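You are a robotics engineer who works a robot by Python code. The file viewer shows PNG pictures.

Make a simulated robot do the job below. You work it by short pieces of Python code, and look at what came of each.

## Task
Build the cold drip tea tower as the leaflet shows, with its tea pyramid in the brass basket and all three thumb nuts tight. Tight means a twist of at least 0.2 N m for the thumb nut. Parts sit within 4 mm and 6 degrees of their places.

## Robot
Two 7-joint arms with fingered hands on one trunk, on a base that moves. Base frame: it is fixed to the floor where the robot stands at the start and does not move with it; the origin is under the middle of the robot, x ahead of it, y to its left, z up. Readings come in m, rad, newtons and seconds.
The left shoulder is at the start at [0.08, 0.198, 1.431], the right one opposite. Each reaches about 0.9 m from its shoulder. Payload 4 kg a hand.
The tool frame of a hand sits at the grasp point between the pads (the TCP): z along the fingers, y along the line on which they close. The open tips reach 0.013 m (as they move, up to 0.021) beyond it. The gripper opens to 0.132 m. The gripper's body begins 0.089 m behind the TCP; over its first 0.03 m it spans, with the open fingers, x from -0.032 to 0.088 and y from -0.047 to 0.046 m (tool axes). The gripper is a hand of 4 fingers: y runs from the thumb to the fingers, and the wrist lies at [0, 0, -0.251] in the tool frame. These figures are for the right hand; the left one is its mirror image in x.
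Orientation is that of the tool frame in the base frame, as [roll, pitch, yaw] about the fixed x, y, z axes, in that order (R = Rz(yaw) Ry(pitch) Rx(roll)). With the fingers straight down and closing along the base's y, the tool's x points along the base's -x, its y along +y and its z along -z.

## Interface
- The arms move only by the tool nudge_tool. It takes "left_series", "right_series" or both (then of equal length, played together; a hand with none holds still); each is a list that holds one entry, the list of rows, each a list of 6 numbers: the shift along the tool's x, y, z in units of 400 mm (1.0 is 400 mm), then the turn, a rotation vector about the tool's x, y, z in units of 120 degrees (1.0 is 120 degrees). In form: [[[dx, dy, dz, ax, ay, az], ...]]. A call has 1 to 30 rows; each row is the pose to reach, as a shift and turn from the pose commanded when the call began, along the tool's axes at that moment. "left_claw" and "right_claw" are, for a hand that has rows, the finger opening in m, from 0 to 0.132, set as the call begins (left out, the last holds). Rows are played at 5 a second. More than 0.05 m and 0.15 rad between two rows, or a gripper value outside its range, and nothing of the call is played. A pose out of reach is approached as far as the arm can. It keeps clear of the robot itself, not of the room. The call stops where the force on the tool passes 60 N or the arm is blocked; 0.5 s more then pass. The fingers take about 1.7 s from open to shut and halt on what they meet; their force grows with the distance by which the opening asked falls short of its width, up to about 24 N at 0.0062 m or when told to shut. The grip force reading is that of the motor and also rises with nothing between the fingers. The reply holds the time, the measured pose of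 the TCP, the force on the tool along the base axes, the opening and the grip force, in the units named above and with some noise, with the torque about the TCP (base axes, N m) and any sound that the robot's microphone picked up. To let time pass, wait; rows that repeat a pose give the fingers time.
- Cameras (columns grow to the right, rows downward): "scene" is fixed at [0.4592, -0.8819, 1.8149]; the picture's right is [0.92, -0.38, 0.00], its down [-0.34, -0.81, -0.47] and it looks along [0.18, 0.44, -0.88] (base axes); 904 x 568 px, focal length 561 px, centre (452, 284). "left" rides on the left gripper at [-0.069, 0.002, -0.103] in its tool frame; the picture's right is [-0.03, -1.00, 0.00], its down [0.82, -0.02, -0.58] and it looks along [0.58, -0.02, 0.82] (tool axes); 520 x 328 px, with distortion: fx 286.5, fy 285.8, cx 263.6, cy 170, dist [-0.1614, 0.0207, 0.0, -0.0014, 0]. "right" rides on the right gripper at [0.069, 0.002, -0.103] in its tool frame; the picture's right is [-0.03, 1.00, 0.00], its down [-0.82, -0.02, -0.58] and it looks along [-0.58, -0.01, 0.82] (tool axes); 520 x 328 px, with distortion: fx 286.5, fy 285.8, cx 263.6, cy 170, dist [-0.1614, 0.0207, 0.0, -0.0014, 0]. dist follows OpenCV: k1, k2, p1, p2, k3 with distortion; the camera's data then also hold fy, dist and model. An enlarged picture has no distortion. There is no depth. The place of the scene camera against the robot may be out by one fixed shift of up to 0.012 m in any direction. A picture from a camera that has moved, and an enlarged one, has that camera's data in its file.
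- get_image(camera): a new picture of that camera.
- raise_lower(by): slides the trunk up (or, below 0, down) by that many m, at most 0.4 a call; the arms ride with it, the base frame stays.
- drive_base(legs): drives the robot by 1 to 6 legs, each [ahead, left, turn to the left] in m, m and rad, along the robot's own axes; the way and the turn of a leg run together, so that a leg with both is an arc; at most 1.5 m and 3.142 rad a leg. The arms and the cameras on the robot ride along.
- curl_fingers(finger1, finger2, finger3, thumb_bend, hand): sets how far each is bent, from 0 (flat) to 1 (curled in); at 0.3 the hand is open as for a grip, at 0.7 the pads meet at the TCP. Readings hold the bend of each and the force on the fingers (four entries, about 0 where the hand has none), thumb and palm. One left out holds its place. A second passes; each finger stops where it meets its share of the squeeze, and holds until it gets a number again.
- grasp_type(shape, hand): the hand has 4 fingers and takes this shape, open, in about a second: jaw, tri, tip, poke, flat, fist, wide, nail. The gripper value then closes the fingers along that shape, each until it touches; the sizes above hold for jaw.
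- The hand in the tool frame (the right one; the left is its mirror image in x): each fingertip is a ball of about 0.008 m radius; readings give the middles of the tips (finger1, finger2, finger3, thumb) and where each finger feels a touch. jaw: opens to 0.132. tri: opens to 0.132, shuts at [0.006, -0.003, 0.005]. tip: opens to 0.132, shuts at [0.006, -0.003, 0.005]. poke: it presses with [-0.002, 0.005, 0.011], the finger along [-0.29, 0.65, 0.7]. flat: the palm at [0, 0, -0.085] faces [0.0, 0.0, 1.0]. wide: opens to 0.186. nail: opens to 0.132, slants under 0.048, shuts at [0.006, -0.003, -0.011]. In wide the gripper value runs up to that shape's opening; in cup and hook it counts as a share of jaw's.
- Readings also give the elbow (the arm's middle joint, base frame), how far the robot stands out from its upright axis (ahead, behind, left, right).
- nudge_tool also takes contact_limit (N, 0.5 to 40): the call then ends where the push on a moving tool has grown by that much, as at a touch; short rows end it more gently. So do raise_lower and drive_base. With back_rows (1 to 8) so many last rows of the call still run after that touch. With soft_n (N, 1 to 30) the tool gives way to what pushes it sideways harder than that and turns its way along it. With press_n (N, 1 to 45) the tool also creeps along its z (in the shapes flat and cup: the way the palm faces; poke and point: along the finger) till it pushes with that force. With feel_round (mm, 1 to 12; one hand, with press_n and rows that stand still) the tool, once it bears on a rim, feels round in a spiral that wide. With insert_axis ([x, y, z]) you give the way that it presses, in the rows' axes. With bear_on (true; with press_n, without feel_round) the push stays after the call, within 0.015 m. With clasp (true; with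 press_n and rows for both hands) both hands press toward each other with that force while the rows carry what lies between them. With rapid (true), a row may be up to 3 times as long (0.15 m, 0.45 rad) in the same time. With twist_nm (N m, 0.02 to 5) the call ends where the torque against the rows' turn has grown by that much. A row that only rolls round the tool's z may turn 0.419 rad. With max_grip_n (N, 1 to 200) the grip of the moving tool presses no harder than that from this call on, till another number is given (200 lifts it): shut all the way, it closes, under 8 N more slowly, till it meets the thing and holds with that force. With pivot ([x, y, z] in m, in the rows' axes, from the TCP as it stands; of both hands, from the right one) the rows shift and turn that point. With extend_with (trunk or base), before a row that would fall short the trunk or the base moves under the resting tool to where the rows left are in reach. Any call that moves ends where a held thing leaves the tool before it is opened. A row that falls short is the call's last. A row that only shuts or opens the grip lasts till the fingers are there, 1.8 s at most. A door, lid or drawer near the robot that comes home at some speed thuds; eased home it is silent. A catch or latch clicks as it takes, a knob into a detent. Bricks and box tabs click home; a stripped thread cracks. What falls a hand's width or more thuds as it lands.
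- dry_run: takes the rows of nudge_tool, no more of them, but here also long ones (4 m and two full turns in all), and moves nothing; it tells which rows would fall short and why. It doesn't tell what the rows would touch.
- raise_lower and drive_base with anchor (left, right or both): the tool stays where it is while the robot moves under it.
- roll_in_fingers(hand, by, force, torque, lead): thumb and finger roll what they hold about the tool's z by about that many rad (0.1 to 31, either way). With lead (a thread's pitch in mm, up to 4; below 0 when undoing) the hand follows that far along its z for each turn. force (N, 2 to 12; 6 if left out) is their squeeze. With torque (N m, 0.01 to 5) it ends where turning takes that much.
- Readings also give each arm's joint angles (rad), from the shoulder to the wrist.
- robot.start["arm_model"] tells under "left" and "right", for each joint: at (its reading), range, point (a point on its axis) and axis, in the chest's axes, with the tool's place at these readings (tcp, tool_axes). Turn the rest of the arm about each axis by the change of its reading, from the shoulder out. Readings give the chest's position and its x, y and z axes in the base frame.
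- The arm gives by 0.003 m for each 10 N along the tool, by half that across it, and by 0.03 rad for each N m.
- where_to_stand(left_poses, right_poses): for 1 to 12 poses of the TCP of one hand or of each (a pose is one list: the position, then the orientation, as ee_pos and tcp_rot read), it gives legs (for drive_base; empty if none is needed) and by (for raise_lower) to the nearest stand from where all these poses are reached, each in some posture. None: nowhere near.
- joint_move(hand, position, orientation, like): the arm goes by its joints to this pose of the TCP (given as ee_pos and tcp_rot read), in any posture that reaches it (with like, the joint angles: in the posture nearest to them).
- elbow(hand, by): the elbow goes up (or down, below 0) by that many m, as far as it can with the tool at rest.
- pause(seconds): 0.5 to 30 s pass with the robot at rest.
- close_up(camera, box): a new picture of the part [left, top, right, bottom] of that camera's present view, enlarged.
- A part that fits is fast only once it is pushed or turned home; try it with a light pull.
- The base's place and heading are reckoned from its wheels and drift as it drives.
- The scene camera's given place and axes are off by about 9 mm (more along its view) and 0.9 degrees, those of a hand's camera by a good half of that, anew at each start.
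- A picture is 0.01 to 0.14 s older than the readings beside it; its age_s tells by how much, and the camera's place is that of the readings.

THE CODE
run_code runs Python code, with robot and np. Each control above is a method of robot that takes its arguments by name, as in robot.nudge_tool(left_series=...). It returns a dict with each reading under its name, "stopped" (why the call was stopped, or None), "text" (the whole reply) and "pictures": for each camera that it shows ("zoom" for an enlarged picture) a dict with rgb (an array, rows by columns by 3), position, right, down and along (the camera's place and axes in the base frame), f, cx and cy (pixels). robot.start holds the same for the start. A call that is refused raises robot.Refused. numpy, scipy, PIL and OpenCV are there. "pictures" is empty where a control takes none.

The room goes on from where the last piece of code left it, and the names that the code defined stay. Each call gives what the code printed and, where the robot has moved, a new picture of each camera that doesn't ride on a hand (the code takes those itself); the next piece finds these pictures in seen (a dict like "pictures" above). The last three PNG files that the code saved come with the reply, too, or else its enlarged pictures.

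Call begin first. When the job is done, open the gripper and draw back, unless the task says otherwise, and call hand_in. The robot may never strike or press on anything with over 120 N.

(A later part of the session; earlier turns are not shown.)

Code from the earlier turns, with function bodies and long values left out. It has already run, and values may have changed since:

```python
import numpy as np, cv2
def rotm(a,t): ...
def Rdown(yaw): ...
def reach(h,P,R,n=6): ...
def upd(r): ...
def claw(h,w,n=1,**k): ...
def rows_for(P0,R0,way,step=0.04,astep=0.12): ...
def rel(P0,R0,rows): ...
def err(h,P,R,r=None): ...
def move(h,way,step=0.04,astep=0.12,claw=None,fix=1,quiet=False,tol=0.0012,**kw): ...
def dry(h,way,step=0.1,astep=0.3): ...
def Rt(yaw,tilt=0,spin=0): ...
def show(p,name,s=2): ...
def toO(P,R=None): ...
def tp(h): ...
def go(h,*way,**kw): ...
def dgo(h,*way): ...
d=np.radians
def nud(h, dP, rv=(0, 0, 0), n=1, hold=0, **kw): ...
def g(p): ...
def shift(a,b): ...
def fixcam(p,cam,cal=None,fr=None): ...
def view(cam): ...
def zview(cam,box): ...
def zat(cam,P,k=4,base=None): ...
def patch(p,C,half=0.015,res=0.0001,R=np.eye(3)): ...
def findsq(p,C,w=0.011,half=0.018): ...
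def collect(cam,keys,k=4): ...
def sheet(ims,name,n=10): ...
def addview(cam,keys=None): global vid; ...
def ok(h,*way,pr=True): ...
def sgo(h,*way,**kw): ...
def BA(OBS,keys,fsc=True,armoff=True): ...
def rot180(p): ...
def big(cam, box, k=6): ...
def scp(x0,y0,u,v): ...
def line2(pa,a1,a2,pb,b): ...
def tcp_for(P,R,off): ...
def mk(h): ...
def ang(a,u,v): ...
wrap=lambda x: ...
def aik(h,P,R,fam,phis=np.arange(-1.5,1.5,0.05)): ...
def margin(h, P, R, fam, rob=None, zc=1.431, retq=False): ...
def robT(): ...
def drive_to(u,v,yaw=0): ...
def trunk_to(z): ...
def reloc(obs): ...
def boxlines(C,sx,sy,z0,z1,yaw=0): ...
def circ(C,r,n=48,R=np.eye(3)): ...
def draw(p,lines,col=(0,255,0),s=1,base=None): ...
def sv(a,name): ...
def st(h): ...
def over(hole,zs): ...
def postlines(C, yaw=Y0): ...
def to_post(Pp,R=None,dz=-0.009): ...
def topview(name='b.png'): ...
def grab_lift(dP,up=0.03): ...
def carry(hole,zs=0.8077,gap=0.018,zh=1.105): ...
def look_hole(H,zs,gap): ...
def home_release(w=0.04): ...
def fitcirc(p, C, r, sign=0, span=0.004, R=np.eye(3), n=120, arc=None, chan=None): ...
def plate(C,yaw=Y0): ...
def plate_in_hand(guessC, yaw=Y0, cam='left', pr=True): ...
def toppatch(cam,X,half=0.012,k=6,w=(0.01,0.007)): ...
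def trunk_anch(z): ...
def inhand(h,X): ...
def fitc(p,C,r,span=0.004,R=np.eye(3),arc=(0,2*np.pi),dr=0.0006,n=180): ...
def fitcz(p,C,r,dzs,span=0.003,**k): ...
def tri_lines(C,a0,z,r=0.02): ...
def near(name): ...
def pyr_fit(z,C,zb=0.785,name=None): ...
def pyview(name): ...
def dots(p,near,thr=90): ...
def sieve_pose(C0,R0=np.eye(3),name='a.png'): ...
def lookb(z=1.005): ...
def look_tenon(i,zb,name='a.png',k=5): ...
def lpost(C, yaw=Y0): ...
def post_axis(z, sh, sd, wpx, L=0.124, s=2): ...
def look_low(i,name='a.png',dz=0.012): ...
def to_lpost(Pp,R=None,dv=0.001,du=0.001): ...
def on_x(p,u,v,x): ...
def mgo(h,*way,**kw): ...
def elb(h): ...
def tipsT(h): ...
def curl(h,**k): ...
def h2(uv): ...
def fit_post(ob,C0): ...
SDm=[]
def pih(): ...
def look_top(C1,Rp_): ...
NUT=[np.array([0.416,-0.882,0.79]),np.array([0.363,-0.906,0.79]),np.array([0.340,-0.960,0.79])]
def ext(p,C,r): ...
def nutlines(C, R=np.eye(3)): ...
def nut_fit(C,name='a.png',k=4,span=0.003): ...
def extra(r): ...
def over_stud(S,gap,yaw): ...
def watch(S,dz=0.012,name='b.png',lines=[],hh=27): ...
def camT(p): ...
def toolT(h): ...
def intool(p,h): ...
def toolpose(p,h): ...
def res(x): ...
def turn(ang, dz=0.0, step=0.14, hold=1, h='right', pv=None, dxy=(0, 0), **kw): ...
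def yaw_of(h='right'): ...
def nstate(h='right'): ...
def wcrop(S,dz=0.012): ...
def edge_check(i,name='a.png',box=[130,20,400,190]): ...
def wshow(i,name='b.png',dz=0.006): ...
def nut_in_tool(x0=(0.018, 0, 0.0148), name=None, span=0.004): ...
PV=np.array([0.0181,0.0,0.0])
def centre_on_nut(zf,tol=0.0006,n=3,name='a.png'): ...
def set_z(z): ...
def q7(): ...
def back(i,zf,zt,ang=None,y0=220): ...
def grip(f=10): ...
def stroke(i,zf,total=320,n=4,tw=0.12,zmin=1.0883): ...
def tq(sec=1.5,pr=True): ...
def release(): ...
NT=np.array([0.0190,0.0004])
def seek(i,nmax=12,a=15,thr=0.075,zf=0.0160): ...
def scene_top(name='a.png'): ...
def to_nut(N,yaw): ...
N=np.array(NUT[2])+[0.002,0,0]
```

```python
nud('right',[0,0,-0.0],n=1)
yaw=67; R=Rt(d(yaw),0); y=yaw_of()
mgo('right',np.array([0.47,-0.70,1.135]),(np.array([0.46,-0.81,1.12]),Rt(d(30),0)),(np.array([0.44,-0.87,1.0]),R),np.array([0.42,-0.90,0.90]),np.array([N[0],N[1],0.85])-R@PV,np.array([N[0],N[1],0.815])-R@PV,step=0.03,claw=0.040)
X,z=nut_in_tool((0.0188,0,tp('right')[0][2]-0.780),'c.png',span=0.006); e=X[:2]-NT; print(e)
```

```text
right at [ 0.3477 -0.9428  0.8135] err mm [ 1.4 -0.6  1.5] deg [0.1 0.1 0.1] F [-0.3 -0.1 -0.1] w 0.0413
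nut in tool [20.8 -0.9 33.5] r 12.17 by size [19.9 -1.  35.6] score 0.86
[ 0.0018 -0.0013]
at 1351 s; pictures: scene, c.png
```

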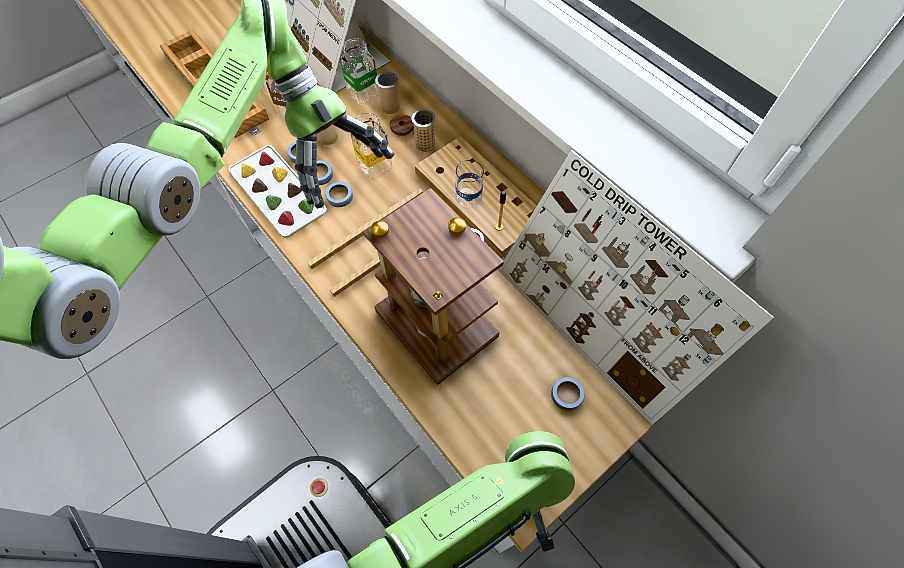

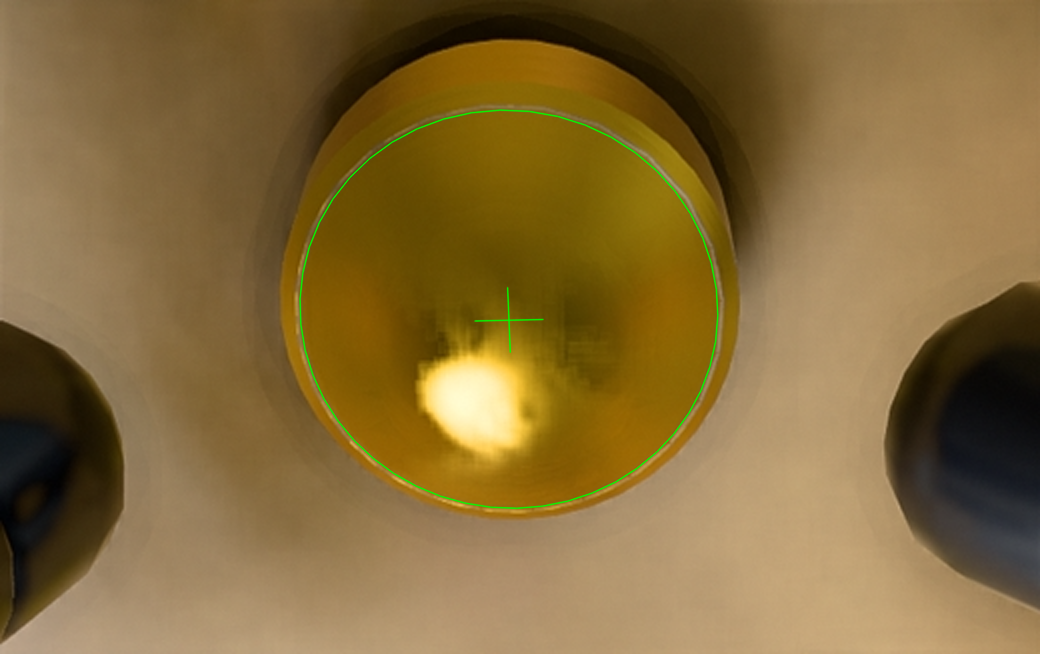

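```python
nud('right',R@[e[0],e[1],0]+[0,0,0.800-tp('right')[0][2]],n=5,hold=2,contact_limit=3)
centre_on_nut(0.780,name='c.png')
r=nud('right',[0,0,-0.008],n=10,hold=1,contact_limit=3); nud('right',[0,0,0.0005],hold=1); st('right')
X=centre_on_nut(0.780,name='a.png')
if np.abs(X[:2]-NT).max()<0.001 and tp('right')[0][2]<0.798:
    grip(10); 
    X,z=nut_in_tool((0.0188,0,0.0165),'a.png')
    nud('right',[0,0,0.012],n=3,hold=1); st('right')
    X,z=nut_in_tool((0.0188,0,0.0165),'b.png')
```

```text
nut in tool [17.9  0.3 21.4] r 12.67 by size [19.1  0.4 18.9] score 0.79
nut in tool [18.7 -0.1 21.8] r 12.33 by size [18.5 -0.1 22.2] score 0.82
right P [ 0.3477 -0.9454  0.7933] F [-0.2  0.8  2.5] T [ 0.02  0.04 -0.03] w 0.0415 gf 0.1 ff [0.5, 0.7, 0.1, 0.1, 0.0, 0.1] bend [0.58, 0.58, 0.58, 0.57] tips [[0.0181, 0.0278, 0.0044], [-0.0183, 0.0274, 0.0055], [-0.0181, -0.0285, 0.0054], [0.0176, -0.0268, 0.005]]  [('right_touch', [[0.0187, 0.0284, 0.0141], [-0.0187, 0.0278, 0.0133], None, None])]
nut in tool [19.1 -0.3 13.3] r 12.17 by size [18.2 -0.4 15.1] score 0.82
nut in tool [19.  -0.2 13.4] r 12.17 by size [18.1 -0.3 15.2] score 0.83
axis [ 0.3406 -0.9622  0.7931] yaw 66.9 q7 -0.185 F [-0.2 -0.   1.2] Tz nut 0.003 T [-0.03  0.03  0.  ] ff 6.6 6.7 
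nut in tool [17.2 -0.9 16.5] r 12.67 by size [18.4 -0.8 14.1] score 0.77
right P [ 0.3472 -0.9437  0.8061] F [-0.5 -0.5 -0.5] T [0.01 0.01 0.  ] w 0.0146 gf 9.8 ff [8.0, 0.0, 0.0, 0.0, 7.9, 0.1] bend [0.64, 0.71, 0.71, 0.63] tips [[0.0182, 0.0183, 0.0031], [-0.0173, 0.0062, 0.004], [-0.0176, -0.0056, 0.005], [0.0182, -0.0178, 0.0048]]  [('right_touch', [[0.0193, 0.0134, 0.0036], None, None, [0.018, -0.0122, 0.0039]])]
nut in tool [17.3 -0.7 16.5] r 12.5 by size [17.8 -0.7 15.5] score 0.73
at 1361 s; pictures: scene, c.png, a.png, b.png
```

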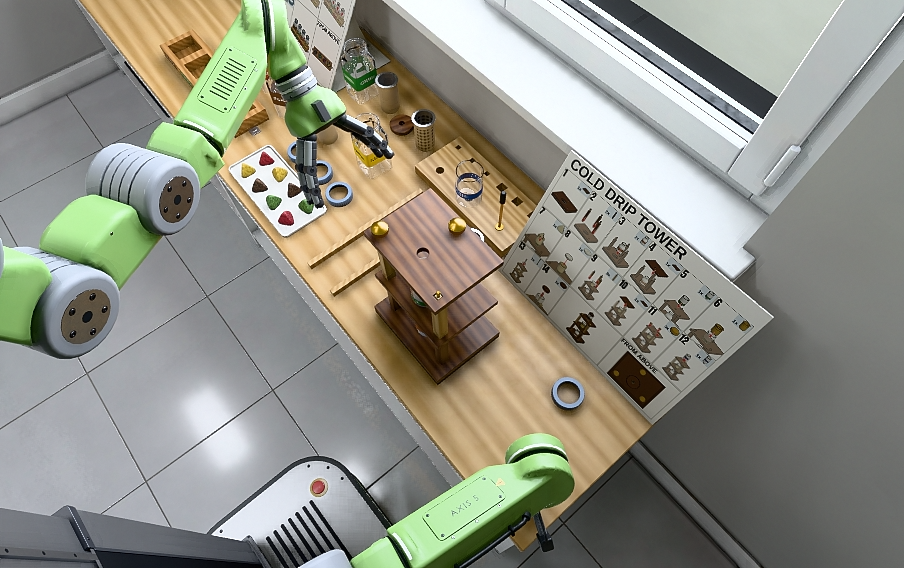

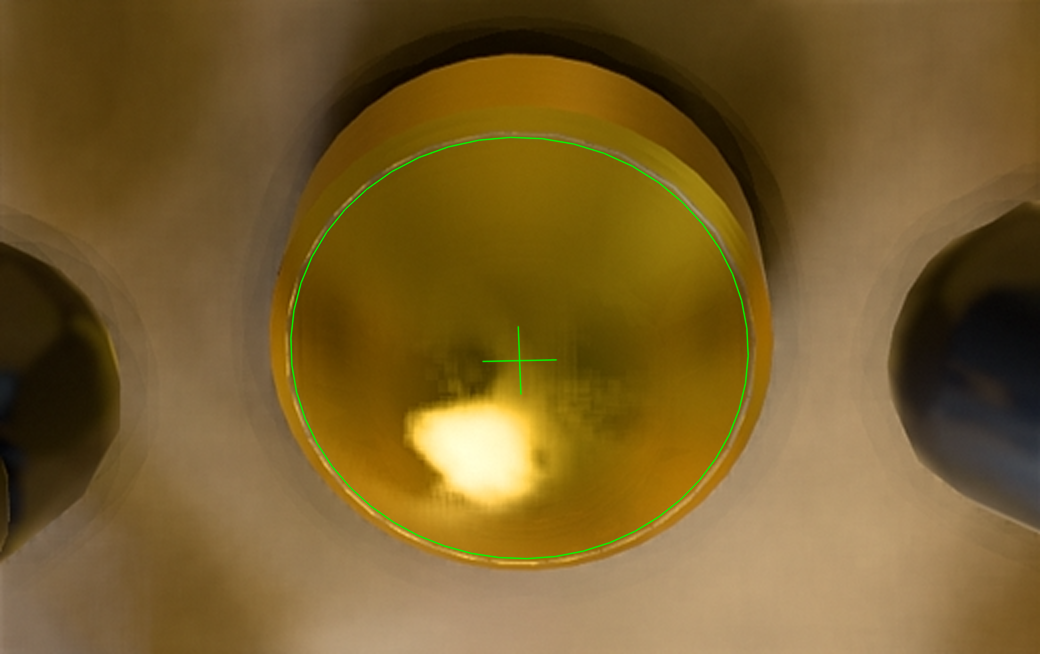

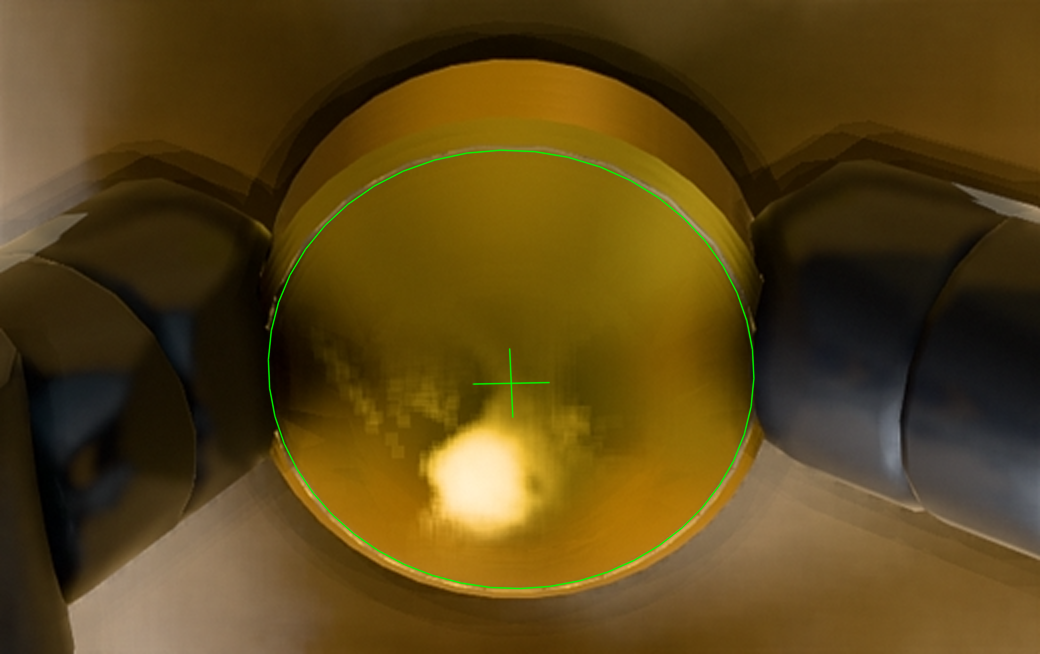

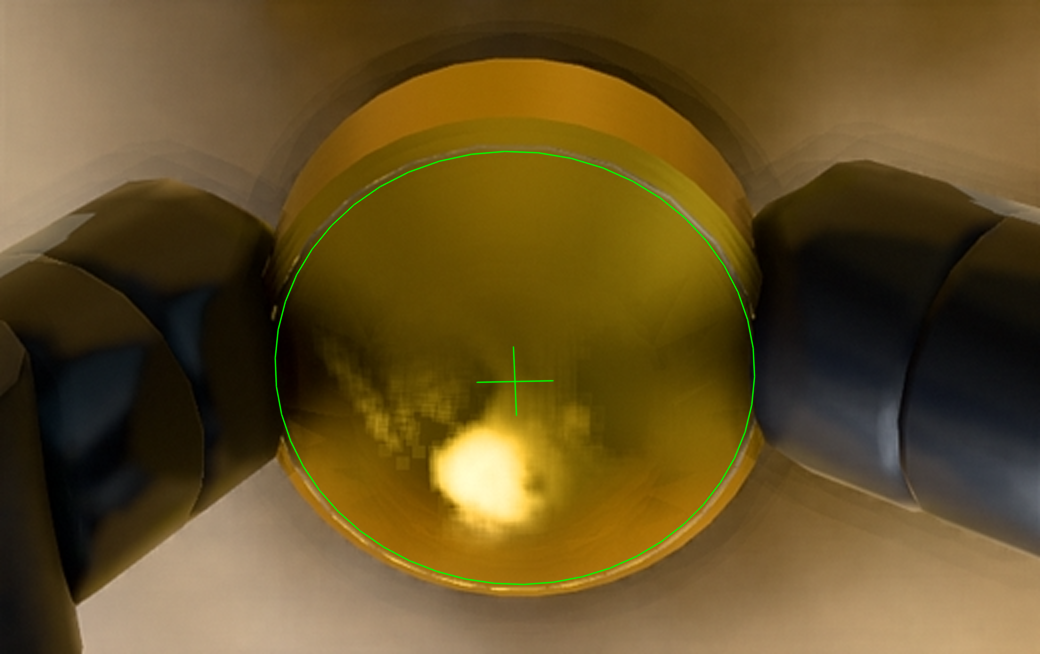

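```python
r=nud('right',[0,0,-0.0125],n=8,hold=1,contact_limit=3); st('right')
release(); nud('right',[0,0,0.0012],hold=2); 
zt=tp('right')[0][2]
X=centre_on_nut(zt-0.0162,name='a.png',tol=0.0005); st('right')
grip(10); 
X,z=nut_in_tool((0.0188,0,0.0165),'a.png')
nud('right',[0,0,0.012],n=3,hold=1); st('right')
X,z=nut_in_tool((0.0188,0,0.0165),'b.png')
```

```text
right P [ 0.3495 -0.9435  0.7941] F [0.1 1.2 0.8] T [ 0.02 -0.01  0.01] w 0.0146 gf 9.9 ff [8.1, 0.1, 0.0, 0.0, 8.1, 0.0] bend [0.64, 0.71, 0.71, 0.63] tips [[0.0182, 0.0183, 0.0031], [-0.0173, 0.0062, 0.004], [-0.0175, -0.0038, 0.0047], [0.0182, -0.0181, 0.0038]]  [('right_touch', [[0.0191, 0.0134, 0.0036], None, None, [0.018, -0.0121, 0.0046]])]
nut in tool [17.6 -0.6 16.2] r 12.5 by size [18.1 -0.6 15.2] score 0.83
nut in tool [19.4  0.2 16.2] r 12.5 by size [19.9  0.2 15.2] score 0.82
right P [ 0.3504 -0.9438  0.7949] F [ 0.2 -0.9 -0.2] T [-0.01  0.   -0.03] w 0.0369 gf 0.0 ff [0.1, 0.1, 0.0, 0.0, 0.0, 0.0] bend [0.59, 0.58, 0.58, 0.59] tips [[0.0179, 0.0269, 0.0051], [-0.0177, 0.0276, 0.0044], [-0.0179, -0.0269, 0.0051], [0.0181, -0.0274, 0.0056]]  []
axis [ 0.343  -0.9605  0.7946] yaw 66.9 q7 -0.183 F [-0.8  0.8  0.4] Tz nut 0.029 T [-0.02  0.01  0.01] ff 9.3 9.0 
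nut in tool [19.  -0.1 16.5] r 12.67 by size [20.2 -0.  14.1] score 0.79
right P [ 0.3498 -0.9441  0.8084] F [ 0.2 -0.1 -0.9] T [ 0.01  0.01 -0.03] w 0.0127 gf 9.9 ff [9.1, 0.1, 0.1, 0.1, 9.1, 0.0] bend [0.64, 0.71, 0.71, 0.64] tips [[0.0176, 0.0189, 0.0045], [-0.0183, 0.0063, 0.0036], [-0.0173, -0.0045, 0.0047], [0.0179, -0.017, 0.0048]]  [('right_touch', [[0.0185, 0.0134, 0.0046], None, None, [0.018, -0.0114, 0.0051]])]
nut in tool [19.1 -0.2 16.5] r 12.67 by size [20.3 -0.1 14.1] score 0.76
at 1371 s; pictures: scene, a.png, b.png
```

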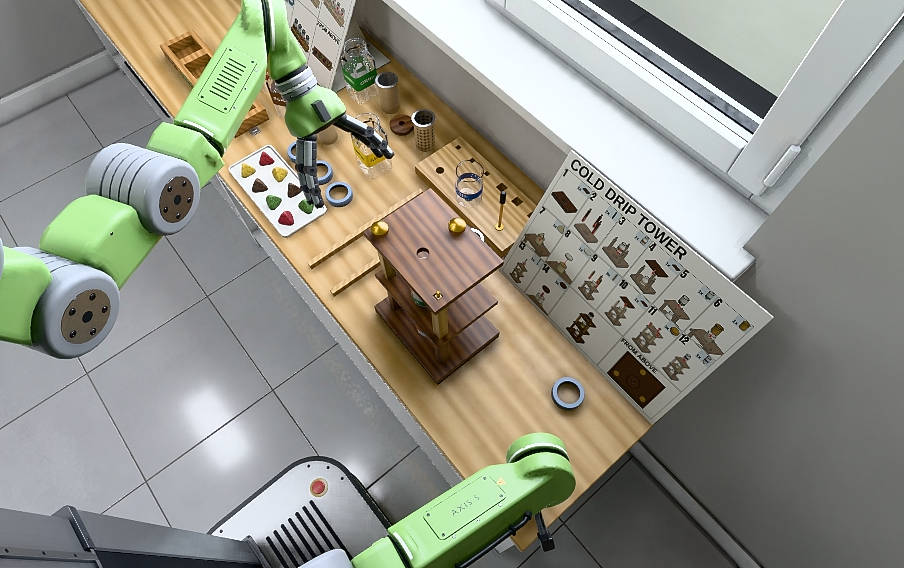

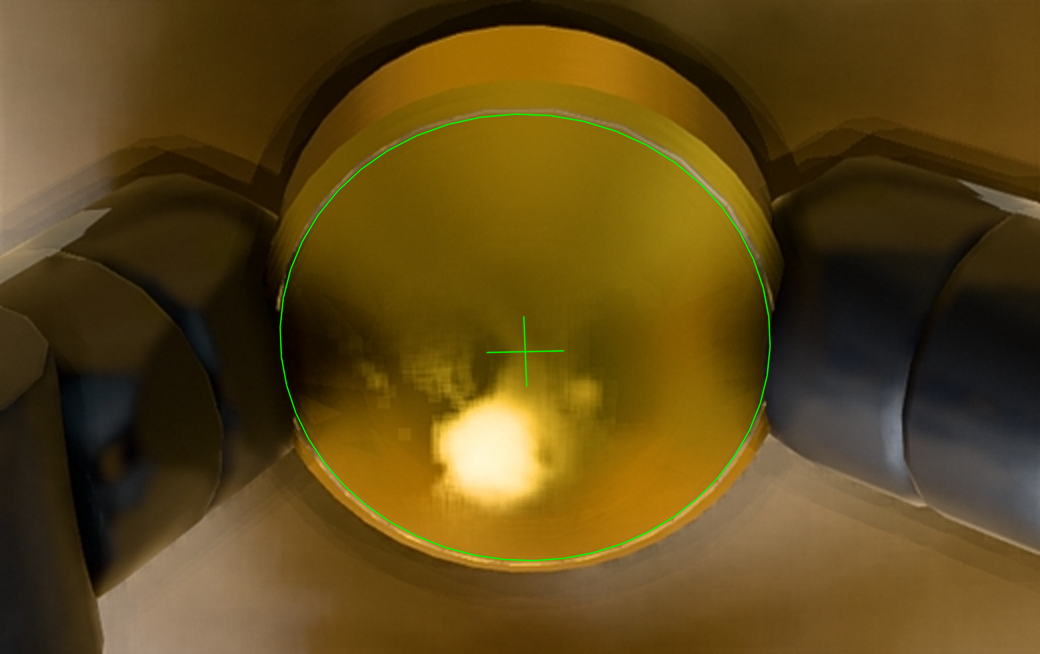

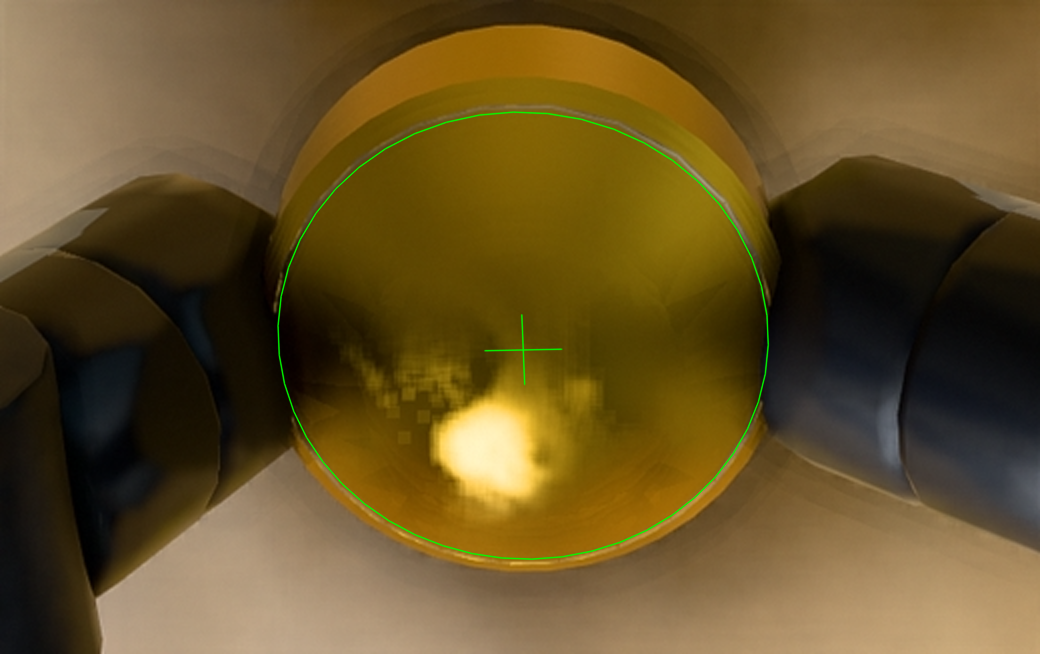

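```python
mgo('right',np.array([0.365,-0.935,0.85]),np.array([0.44,-0.876,0.88]),(np.array([0.45,-0.86,1.02]),Rt(d(90),0)),(np.array([0.46,-0.80,1.135]),Rt(d(150),0)),(np.array([0.44,-0.72,1.135]),Rt(d(180),0)),step=0.03)
P,R=over_stud(SDm[1]+[-0.001,0.002,0],0.012,d(200))
print(P)
mgo('right',(P+[0,0,0.015],R),step=0.02)
nstate()
X,z=nut_in_tool((0.0188,0,0.0165),'c.png')
p,Cc=edge_check(1); print(Cc)
z=wshow(1,dz=0.014)
```

```text
right at [ 0.4401 -0.7215  1.1349] err mm [-0.1  1.5  0.1] deg [ 0.1 -0.   0. ] F [ 0.4  0.6 -0.7] w 0.0127
[ 0.3869 -0.6772  1.1116]
right at [ 0.3869 -0.6781  1.1275] err mm [ 0.   0.8 -0.9] deg [ 0.3 -0.3  0.1] F [ 0.3 -0.8 -0.3] w 0.0127
axis [ 0.4039 -0.6719  1.1274] yaw -160.1 q7 -2.512 F [ 0.3 -0.8 -0.3] Tz nut 0.026 T [-0.    0.02  0.01] ff 9.1 9.1 
nut in tool [19.3 -0.3 16.5] r 12.67 by size [20.5 -0.2 14.1] score 0.8
[ 0.4526 -0.6001  1.072 ]
at 1380 s; pictures: scene, c.png, a.png, b.png
```

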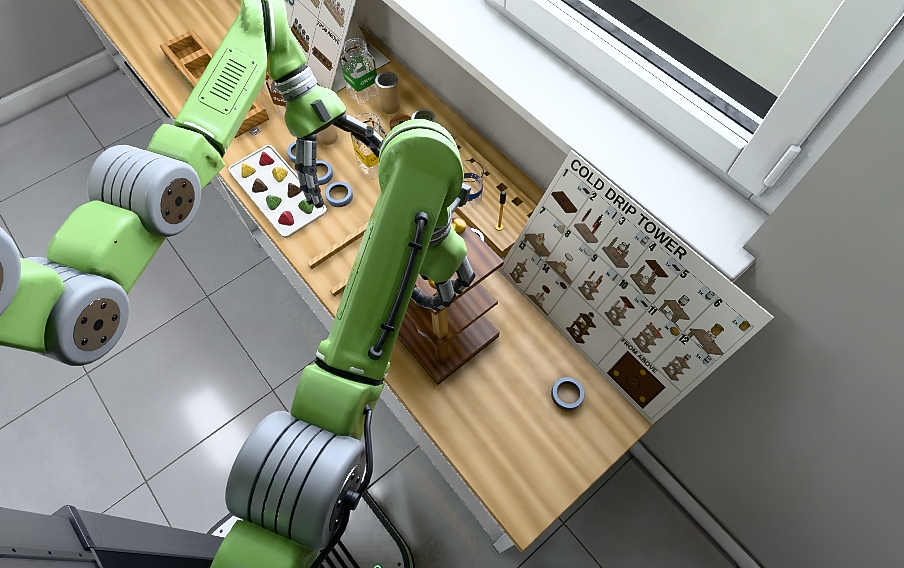

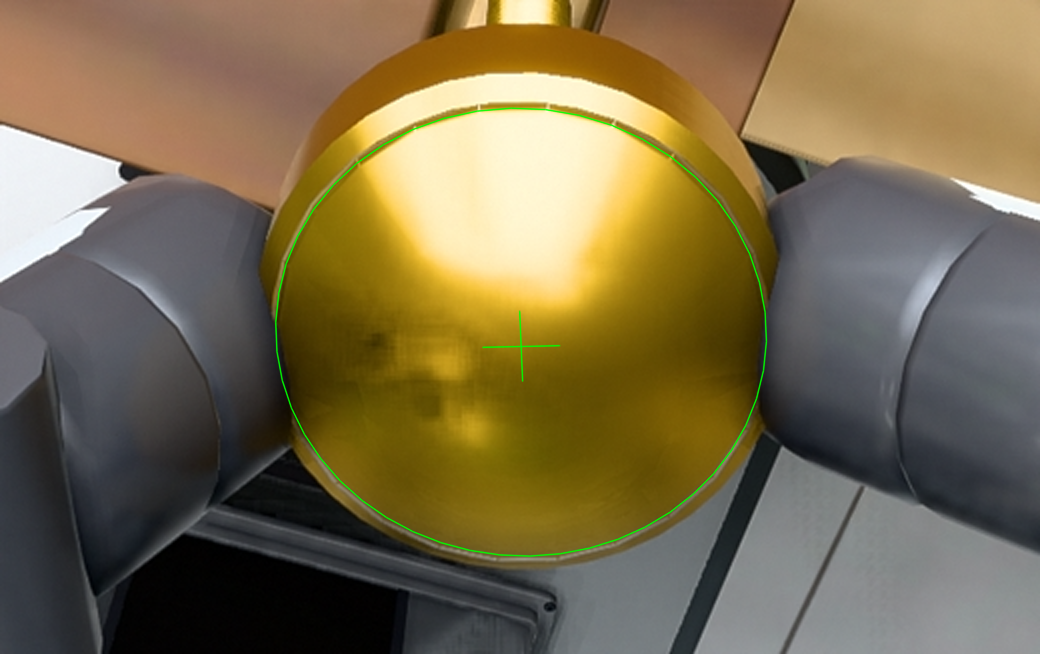

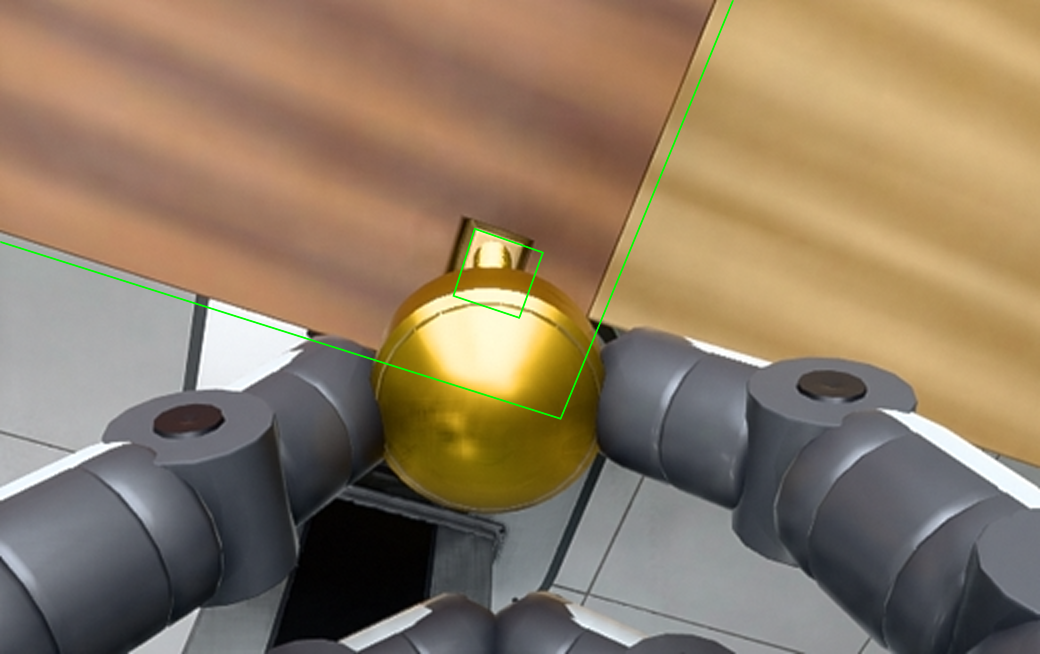

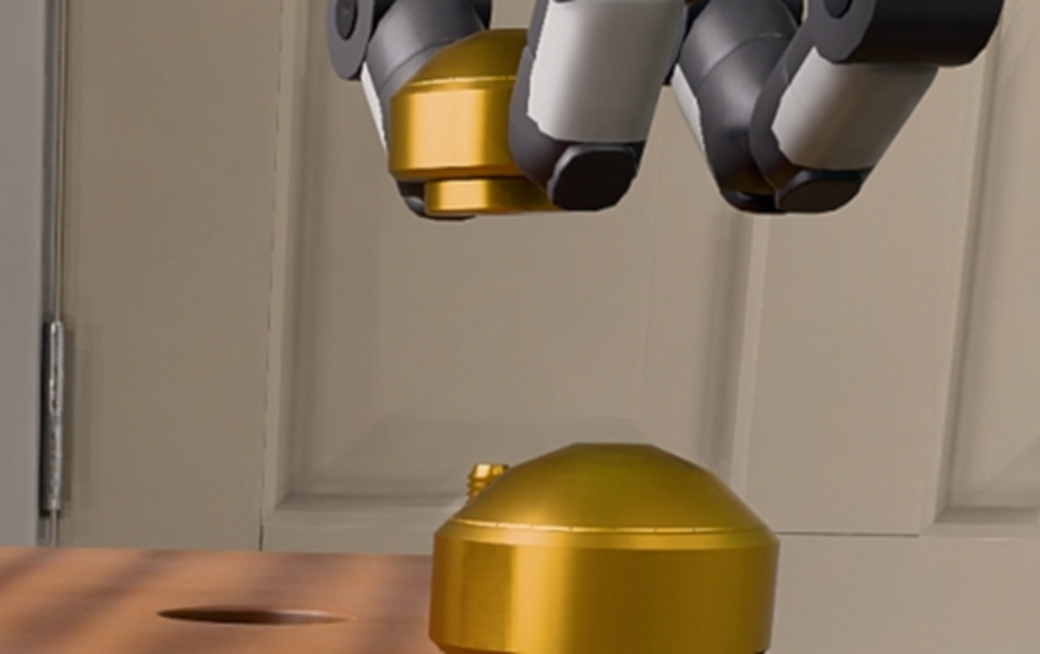

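```python
nud('left',[0.022,0,0],n=2,hold=1)
nud('right',[0.0005,0.0008,-0.0235],n=6,hold=2,contact_limit=3); nstate()
p,Cc=edge_check(1); print(Cc)
z=wshow(1,dz=0.006)
```

```text
axis [ 0.4027 -0.6696  1.1033] yaw -160.1 q7 -2.457 F [ 0.4 -0.3 -0.4] Tz nut -0.022 T [-0.02 -0.04 -0.03] ff 9.2 9.1 
[ 0.4524 -0.5984  1.072 ]
at 1382 s; pictures: scene, a.png, b.png
```

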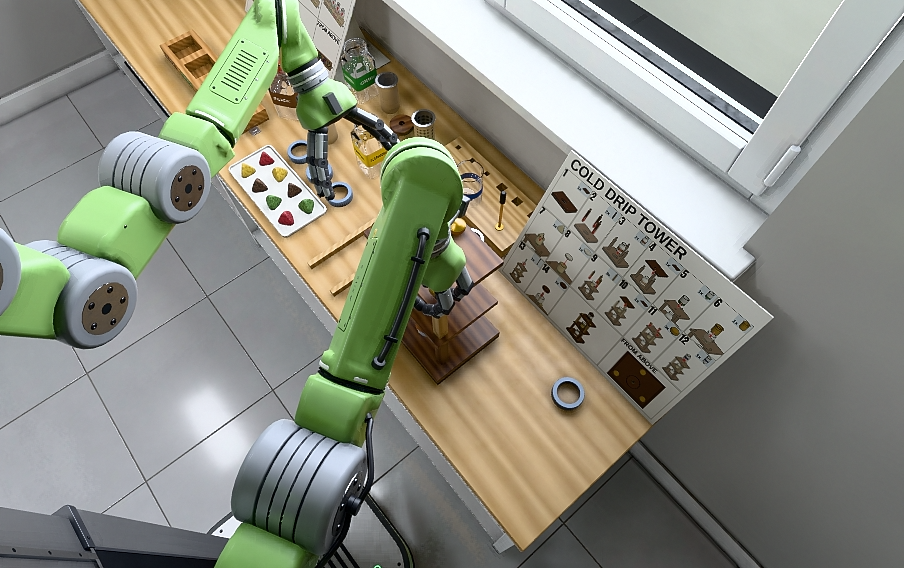

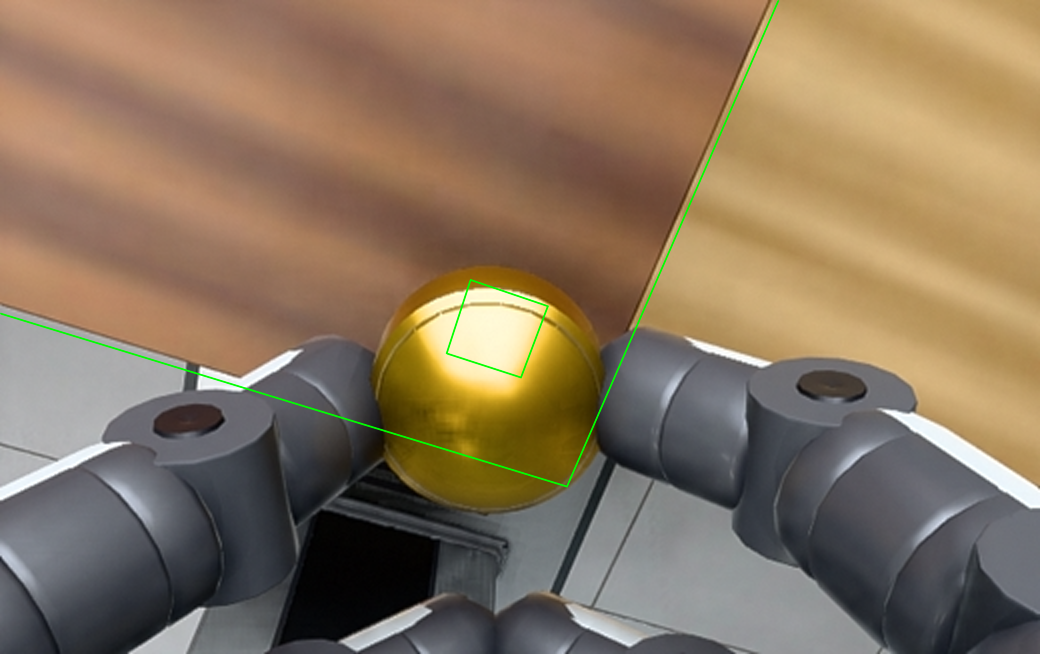

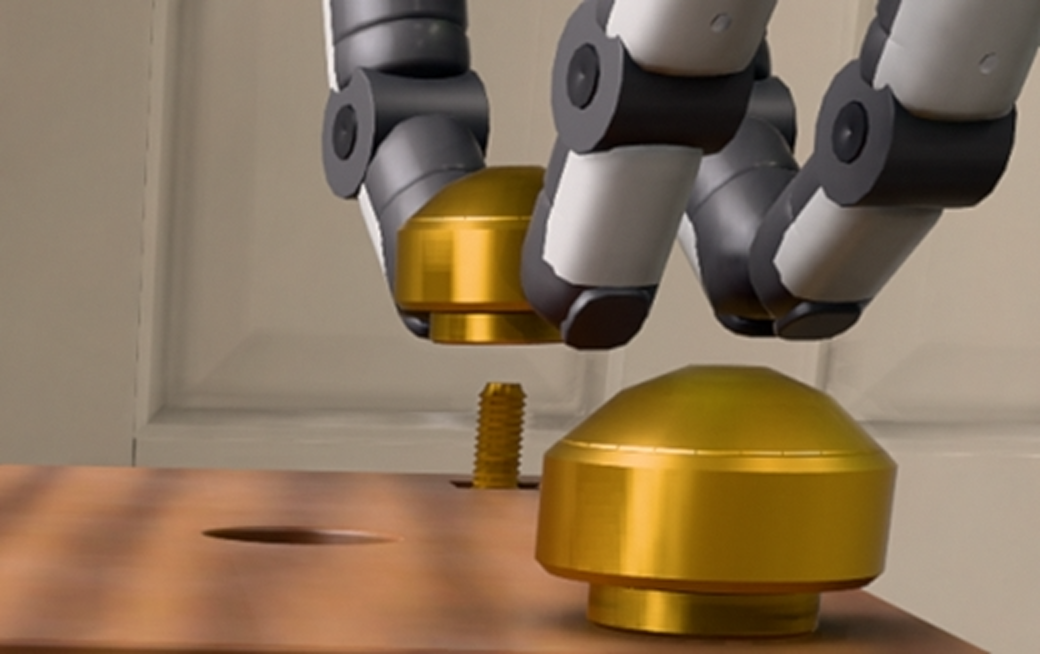

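```python
r=nud('right',[0,0.0003,-0.0135],n=10,hold=1,contact_limit=3); nstate()
X,z=nut_in_tool((0.0188,0,0.0165),'a.png')
z=wshow(1,'c.png',dz=0.006)
if tp('right')[0][2]<1.0925 and abs(X[0]-0.019)<0.0012:
    r=stroke(1,1.0753,total=304,n=4)
```

```text
axis [ 0.402  -0.6699  1.0906] yaw -160.0 q7 -2.431 F [-0.1  0.6 -1.6] Tz nut -0.01 T [0.02 0.04 0.  ] ff 9.0 9.0 
nut in tool [19.2 -0.4 16.5] r 12.5 by size [19.7 -0.4 15.5] score 0.8
axis [ 0.4043 -0.6698  1.0908] yaw 124.1 q7 -1.136 F [ 1.4  1.9 -0.2] Tz nut -0.01 T [-0.01  0.    0.03] ff 8.8 9.8 
nut in tool [19.7 -0.7 15.5] r 12.5 by size [20.2 -0.7 14.5] score 0.8
axis [ 0.4021 -0.6715  1.0896] yaw 48.0 q7 0.166 F [ 0.3 -0.8  2.1] Tz nut 0.036 T [-0.06 -0.01  0.05] ff 9.2 9.6 
nut in tool [19.1 -0.6 15.5] r 12.75 by size [20.6 -0.5 12.5] score 0.79
axis [ 0.4024 -0.67    1.0905] yaw -28.2 q7 1.44 F [-0.5 -1.4 -0.4] Tz nut 0.013 T [0.03 0.01 0.04] ff 9.3 9.8 
nut in tool [19.7 -0.4 15.5] r 12.5 by size [20.2 -0.4 14.5] score 0.73
axis [ 0.4037 -0.6694  1.0888] yaw -104.1 q7 2.667 F [-0.3 -1.  -0.7] Tz nut 0.009 T [-0.05  0.01  0.01] ff 9.6 9.9 
nut in tool [19.4 -0.2 15.5] r 12.83 by size [21.2 -0.  11.8] score 0.81
at 1400 s; pictures: scene, a.png, c.png, b.png
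```

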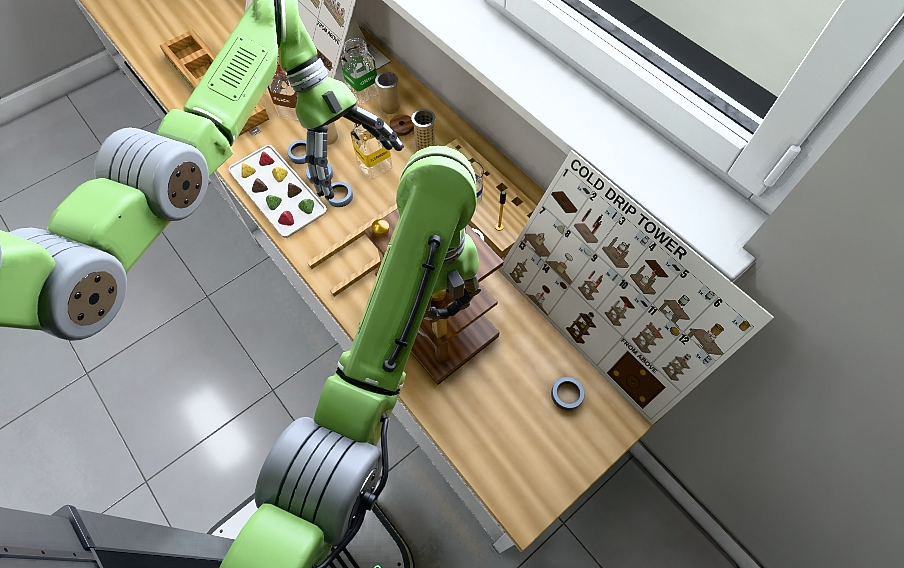

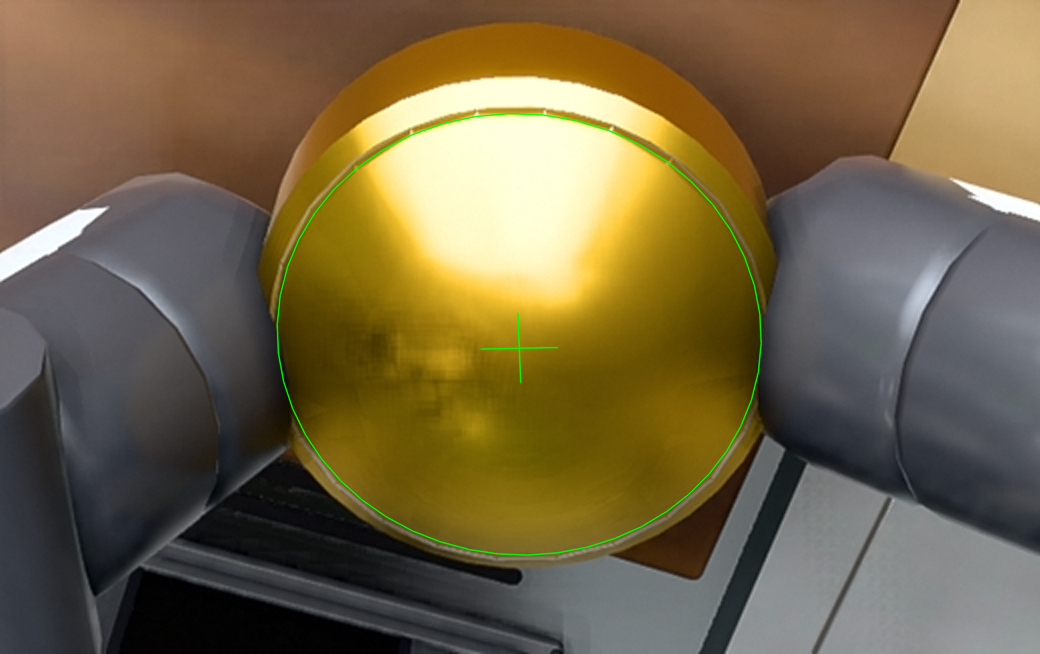

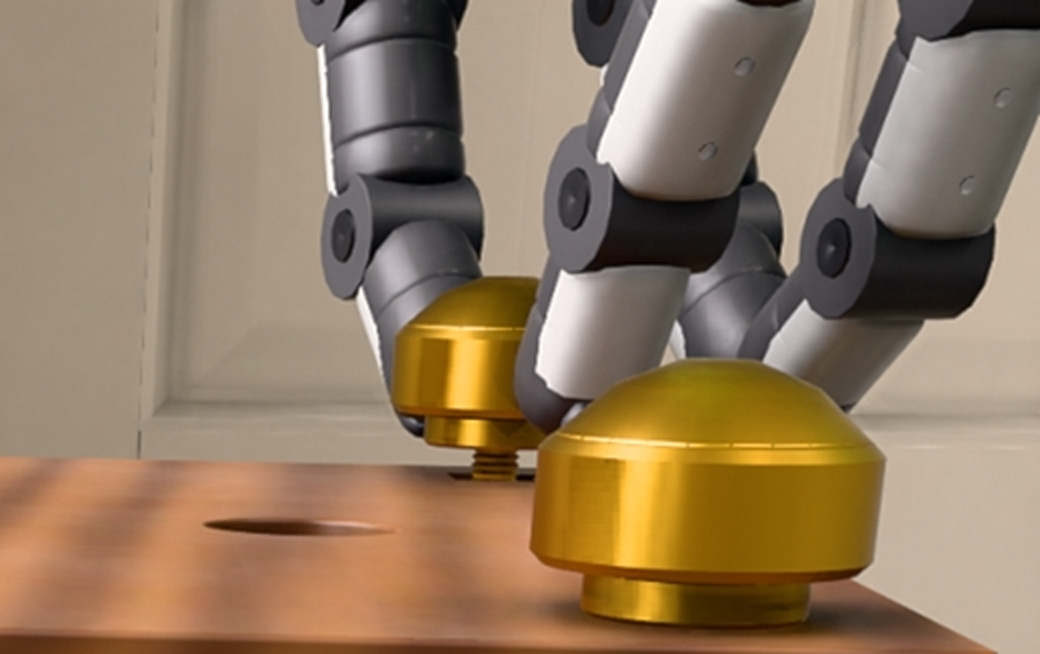

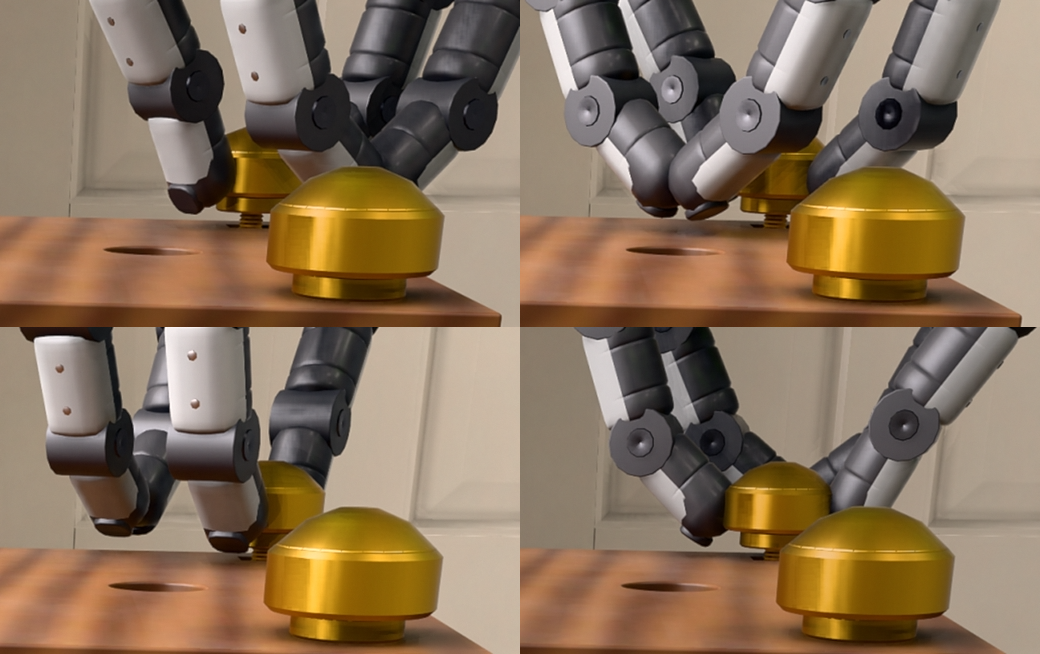

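```python
nud('left',[0.012,0,0],n=1,hold=1)
back(1,1.0747,1.0900,y0=205); grip(10)
r=stroke(1,1.0747,total=312,n=4)
if not r['stopped'] and q7()>2.4:
    back(1,1.0738,1.0893,y0=205); grip(10)
    r=stroke(1,1.0738,total=312,n=4)
```

```text
nut in tool [19.5  1.4 13.9] r 12.33 by size [19.3  1.4 14.3] score 0.85
nut in tool [18.5 -0.6 15.1] r 12.33 by size [18.3 -0.6 15.5] score 0.86
nut in tool [18.8  0.6 15.1] r 12.33 by size [18.6  0.6 15.5] score 0.82
axis [ 0.4029 -0.6697  1.0892] yaw -155.3 q7 -2.417 F [0.3 0.  0.1] Tz nut 0.042 T [0.01 0.01 0.04] ff 8.9 8.8 
axis [ 0.4023 -0.6697  1.0903] yaw 127.0 q7 -1.197 F [ 0.4 -1.2 -0.2] Tz nut 0.037 T [0.02 0.02 0.03] ff 8.6 8.8 
nut in tool [18.4 -0.2 15.5] r 12.5 by size [18.9 -0.2 14.5] score 0.84
axis [ 0.4018 -0.6695  1.0892] yaw 49.1 q7 0.175 F [-0.9 -0.  -0.1] Tz nut 0.061 T [ 0.01 -0.03  0.05] ff 9.1 9.5 
nut in tool [18.3 -0.4 15.5] r 13.0 by size [20.8 -0.2 10.6] score 0.74
axis [ 0.4042 -0.6701  1.089 ] yaw -28.9 q7 1.452 F [ 0.2 -0.3 -0.4] Tz nut 0.068 T [ 0.01 -0.03  0.07] ff 9.1 9.3 
nut in tool [18.5 -0.1 15.5] r 12.5 by size [19.  -0.1 14.5] score 0.75
axis [ 0.4038 -0.6692  1.0915] yaw -106.6 q7 2.695 F [ 0.3  0.3 -3. ] Tz nut 0.044 T [-0.05  0.03  0.04] ff 8.8 8.5 
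nut in tool [18.4  0.  15.5] r 12.83 by size [20.2  0.1 11.8] score 0.8
nut in tool [19.2  0.8 15.9] r 12.17 by size [18.3  0.7 17.7] score 0.82
axis [ 0.4027 -0.6696  1.0891] yaw -154.7 q7 -2.429 F [ 0.2  1.2 -0.5] Tz nut 0.002 T [ 0.03 -0.01  0.02] ff 9.1 9.0 
axis [ 0.4026 -0.6702  1.0902] yaw 127.3 q7 -1.171 F [-0.4 -0.7  2.1] Tz nut 0.044 T [-0.05 -0.03  0.03] ff 9.8 10.0 
nut in tool [19.   0.9 15.5] r 12.33 by size [18.8  0.9 15.9] score 0.79
axis [ 0.4041 -0.6702  1.0892] yaw 49.1 q7 0.148 F [ 0.3 -0.8  3.3] Tz nut 0.027 T [-0.01  0.03  0.04] ff 9.7 10.4 
nut in tool [18.9  0.7 15.5] r 12.83 by size [20.7  0.8 11.8] score 0.74
axis [ 0.4043 -0.6705  1.0879] yaw -28.9 q7 1.445 F [-0.2 -1.2  2.7] Tz nut 0.039 T [0.04 0.04 0.06] ff 9.3 10.6 
nut in tool [19.   0.5 15.5] r 12.5 by size [19.5  0.5 14.5] score 0.73
axis [ 0.4029 -0.6701  1.0876] yaw -106.8 q7 2.695 F [-0.3  0.3  0.6] Tz nut 0.023 T [ 0.01 -0.01  0.03] ff 8.8 9.1 
nut in tool [18.7  0.6 15.5] r 12.83 by size [20.5  0.7 11.8] score 0.79
at 1470 s; pictures: scene, a.png, b.png
```

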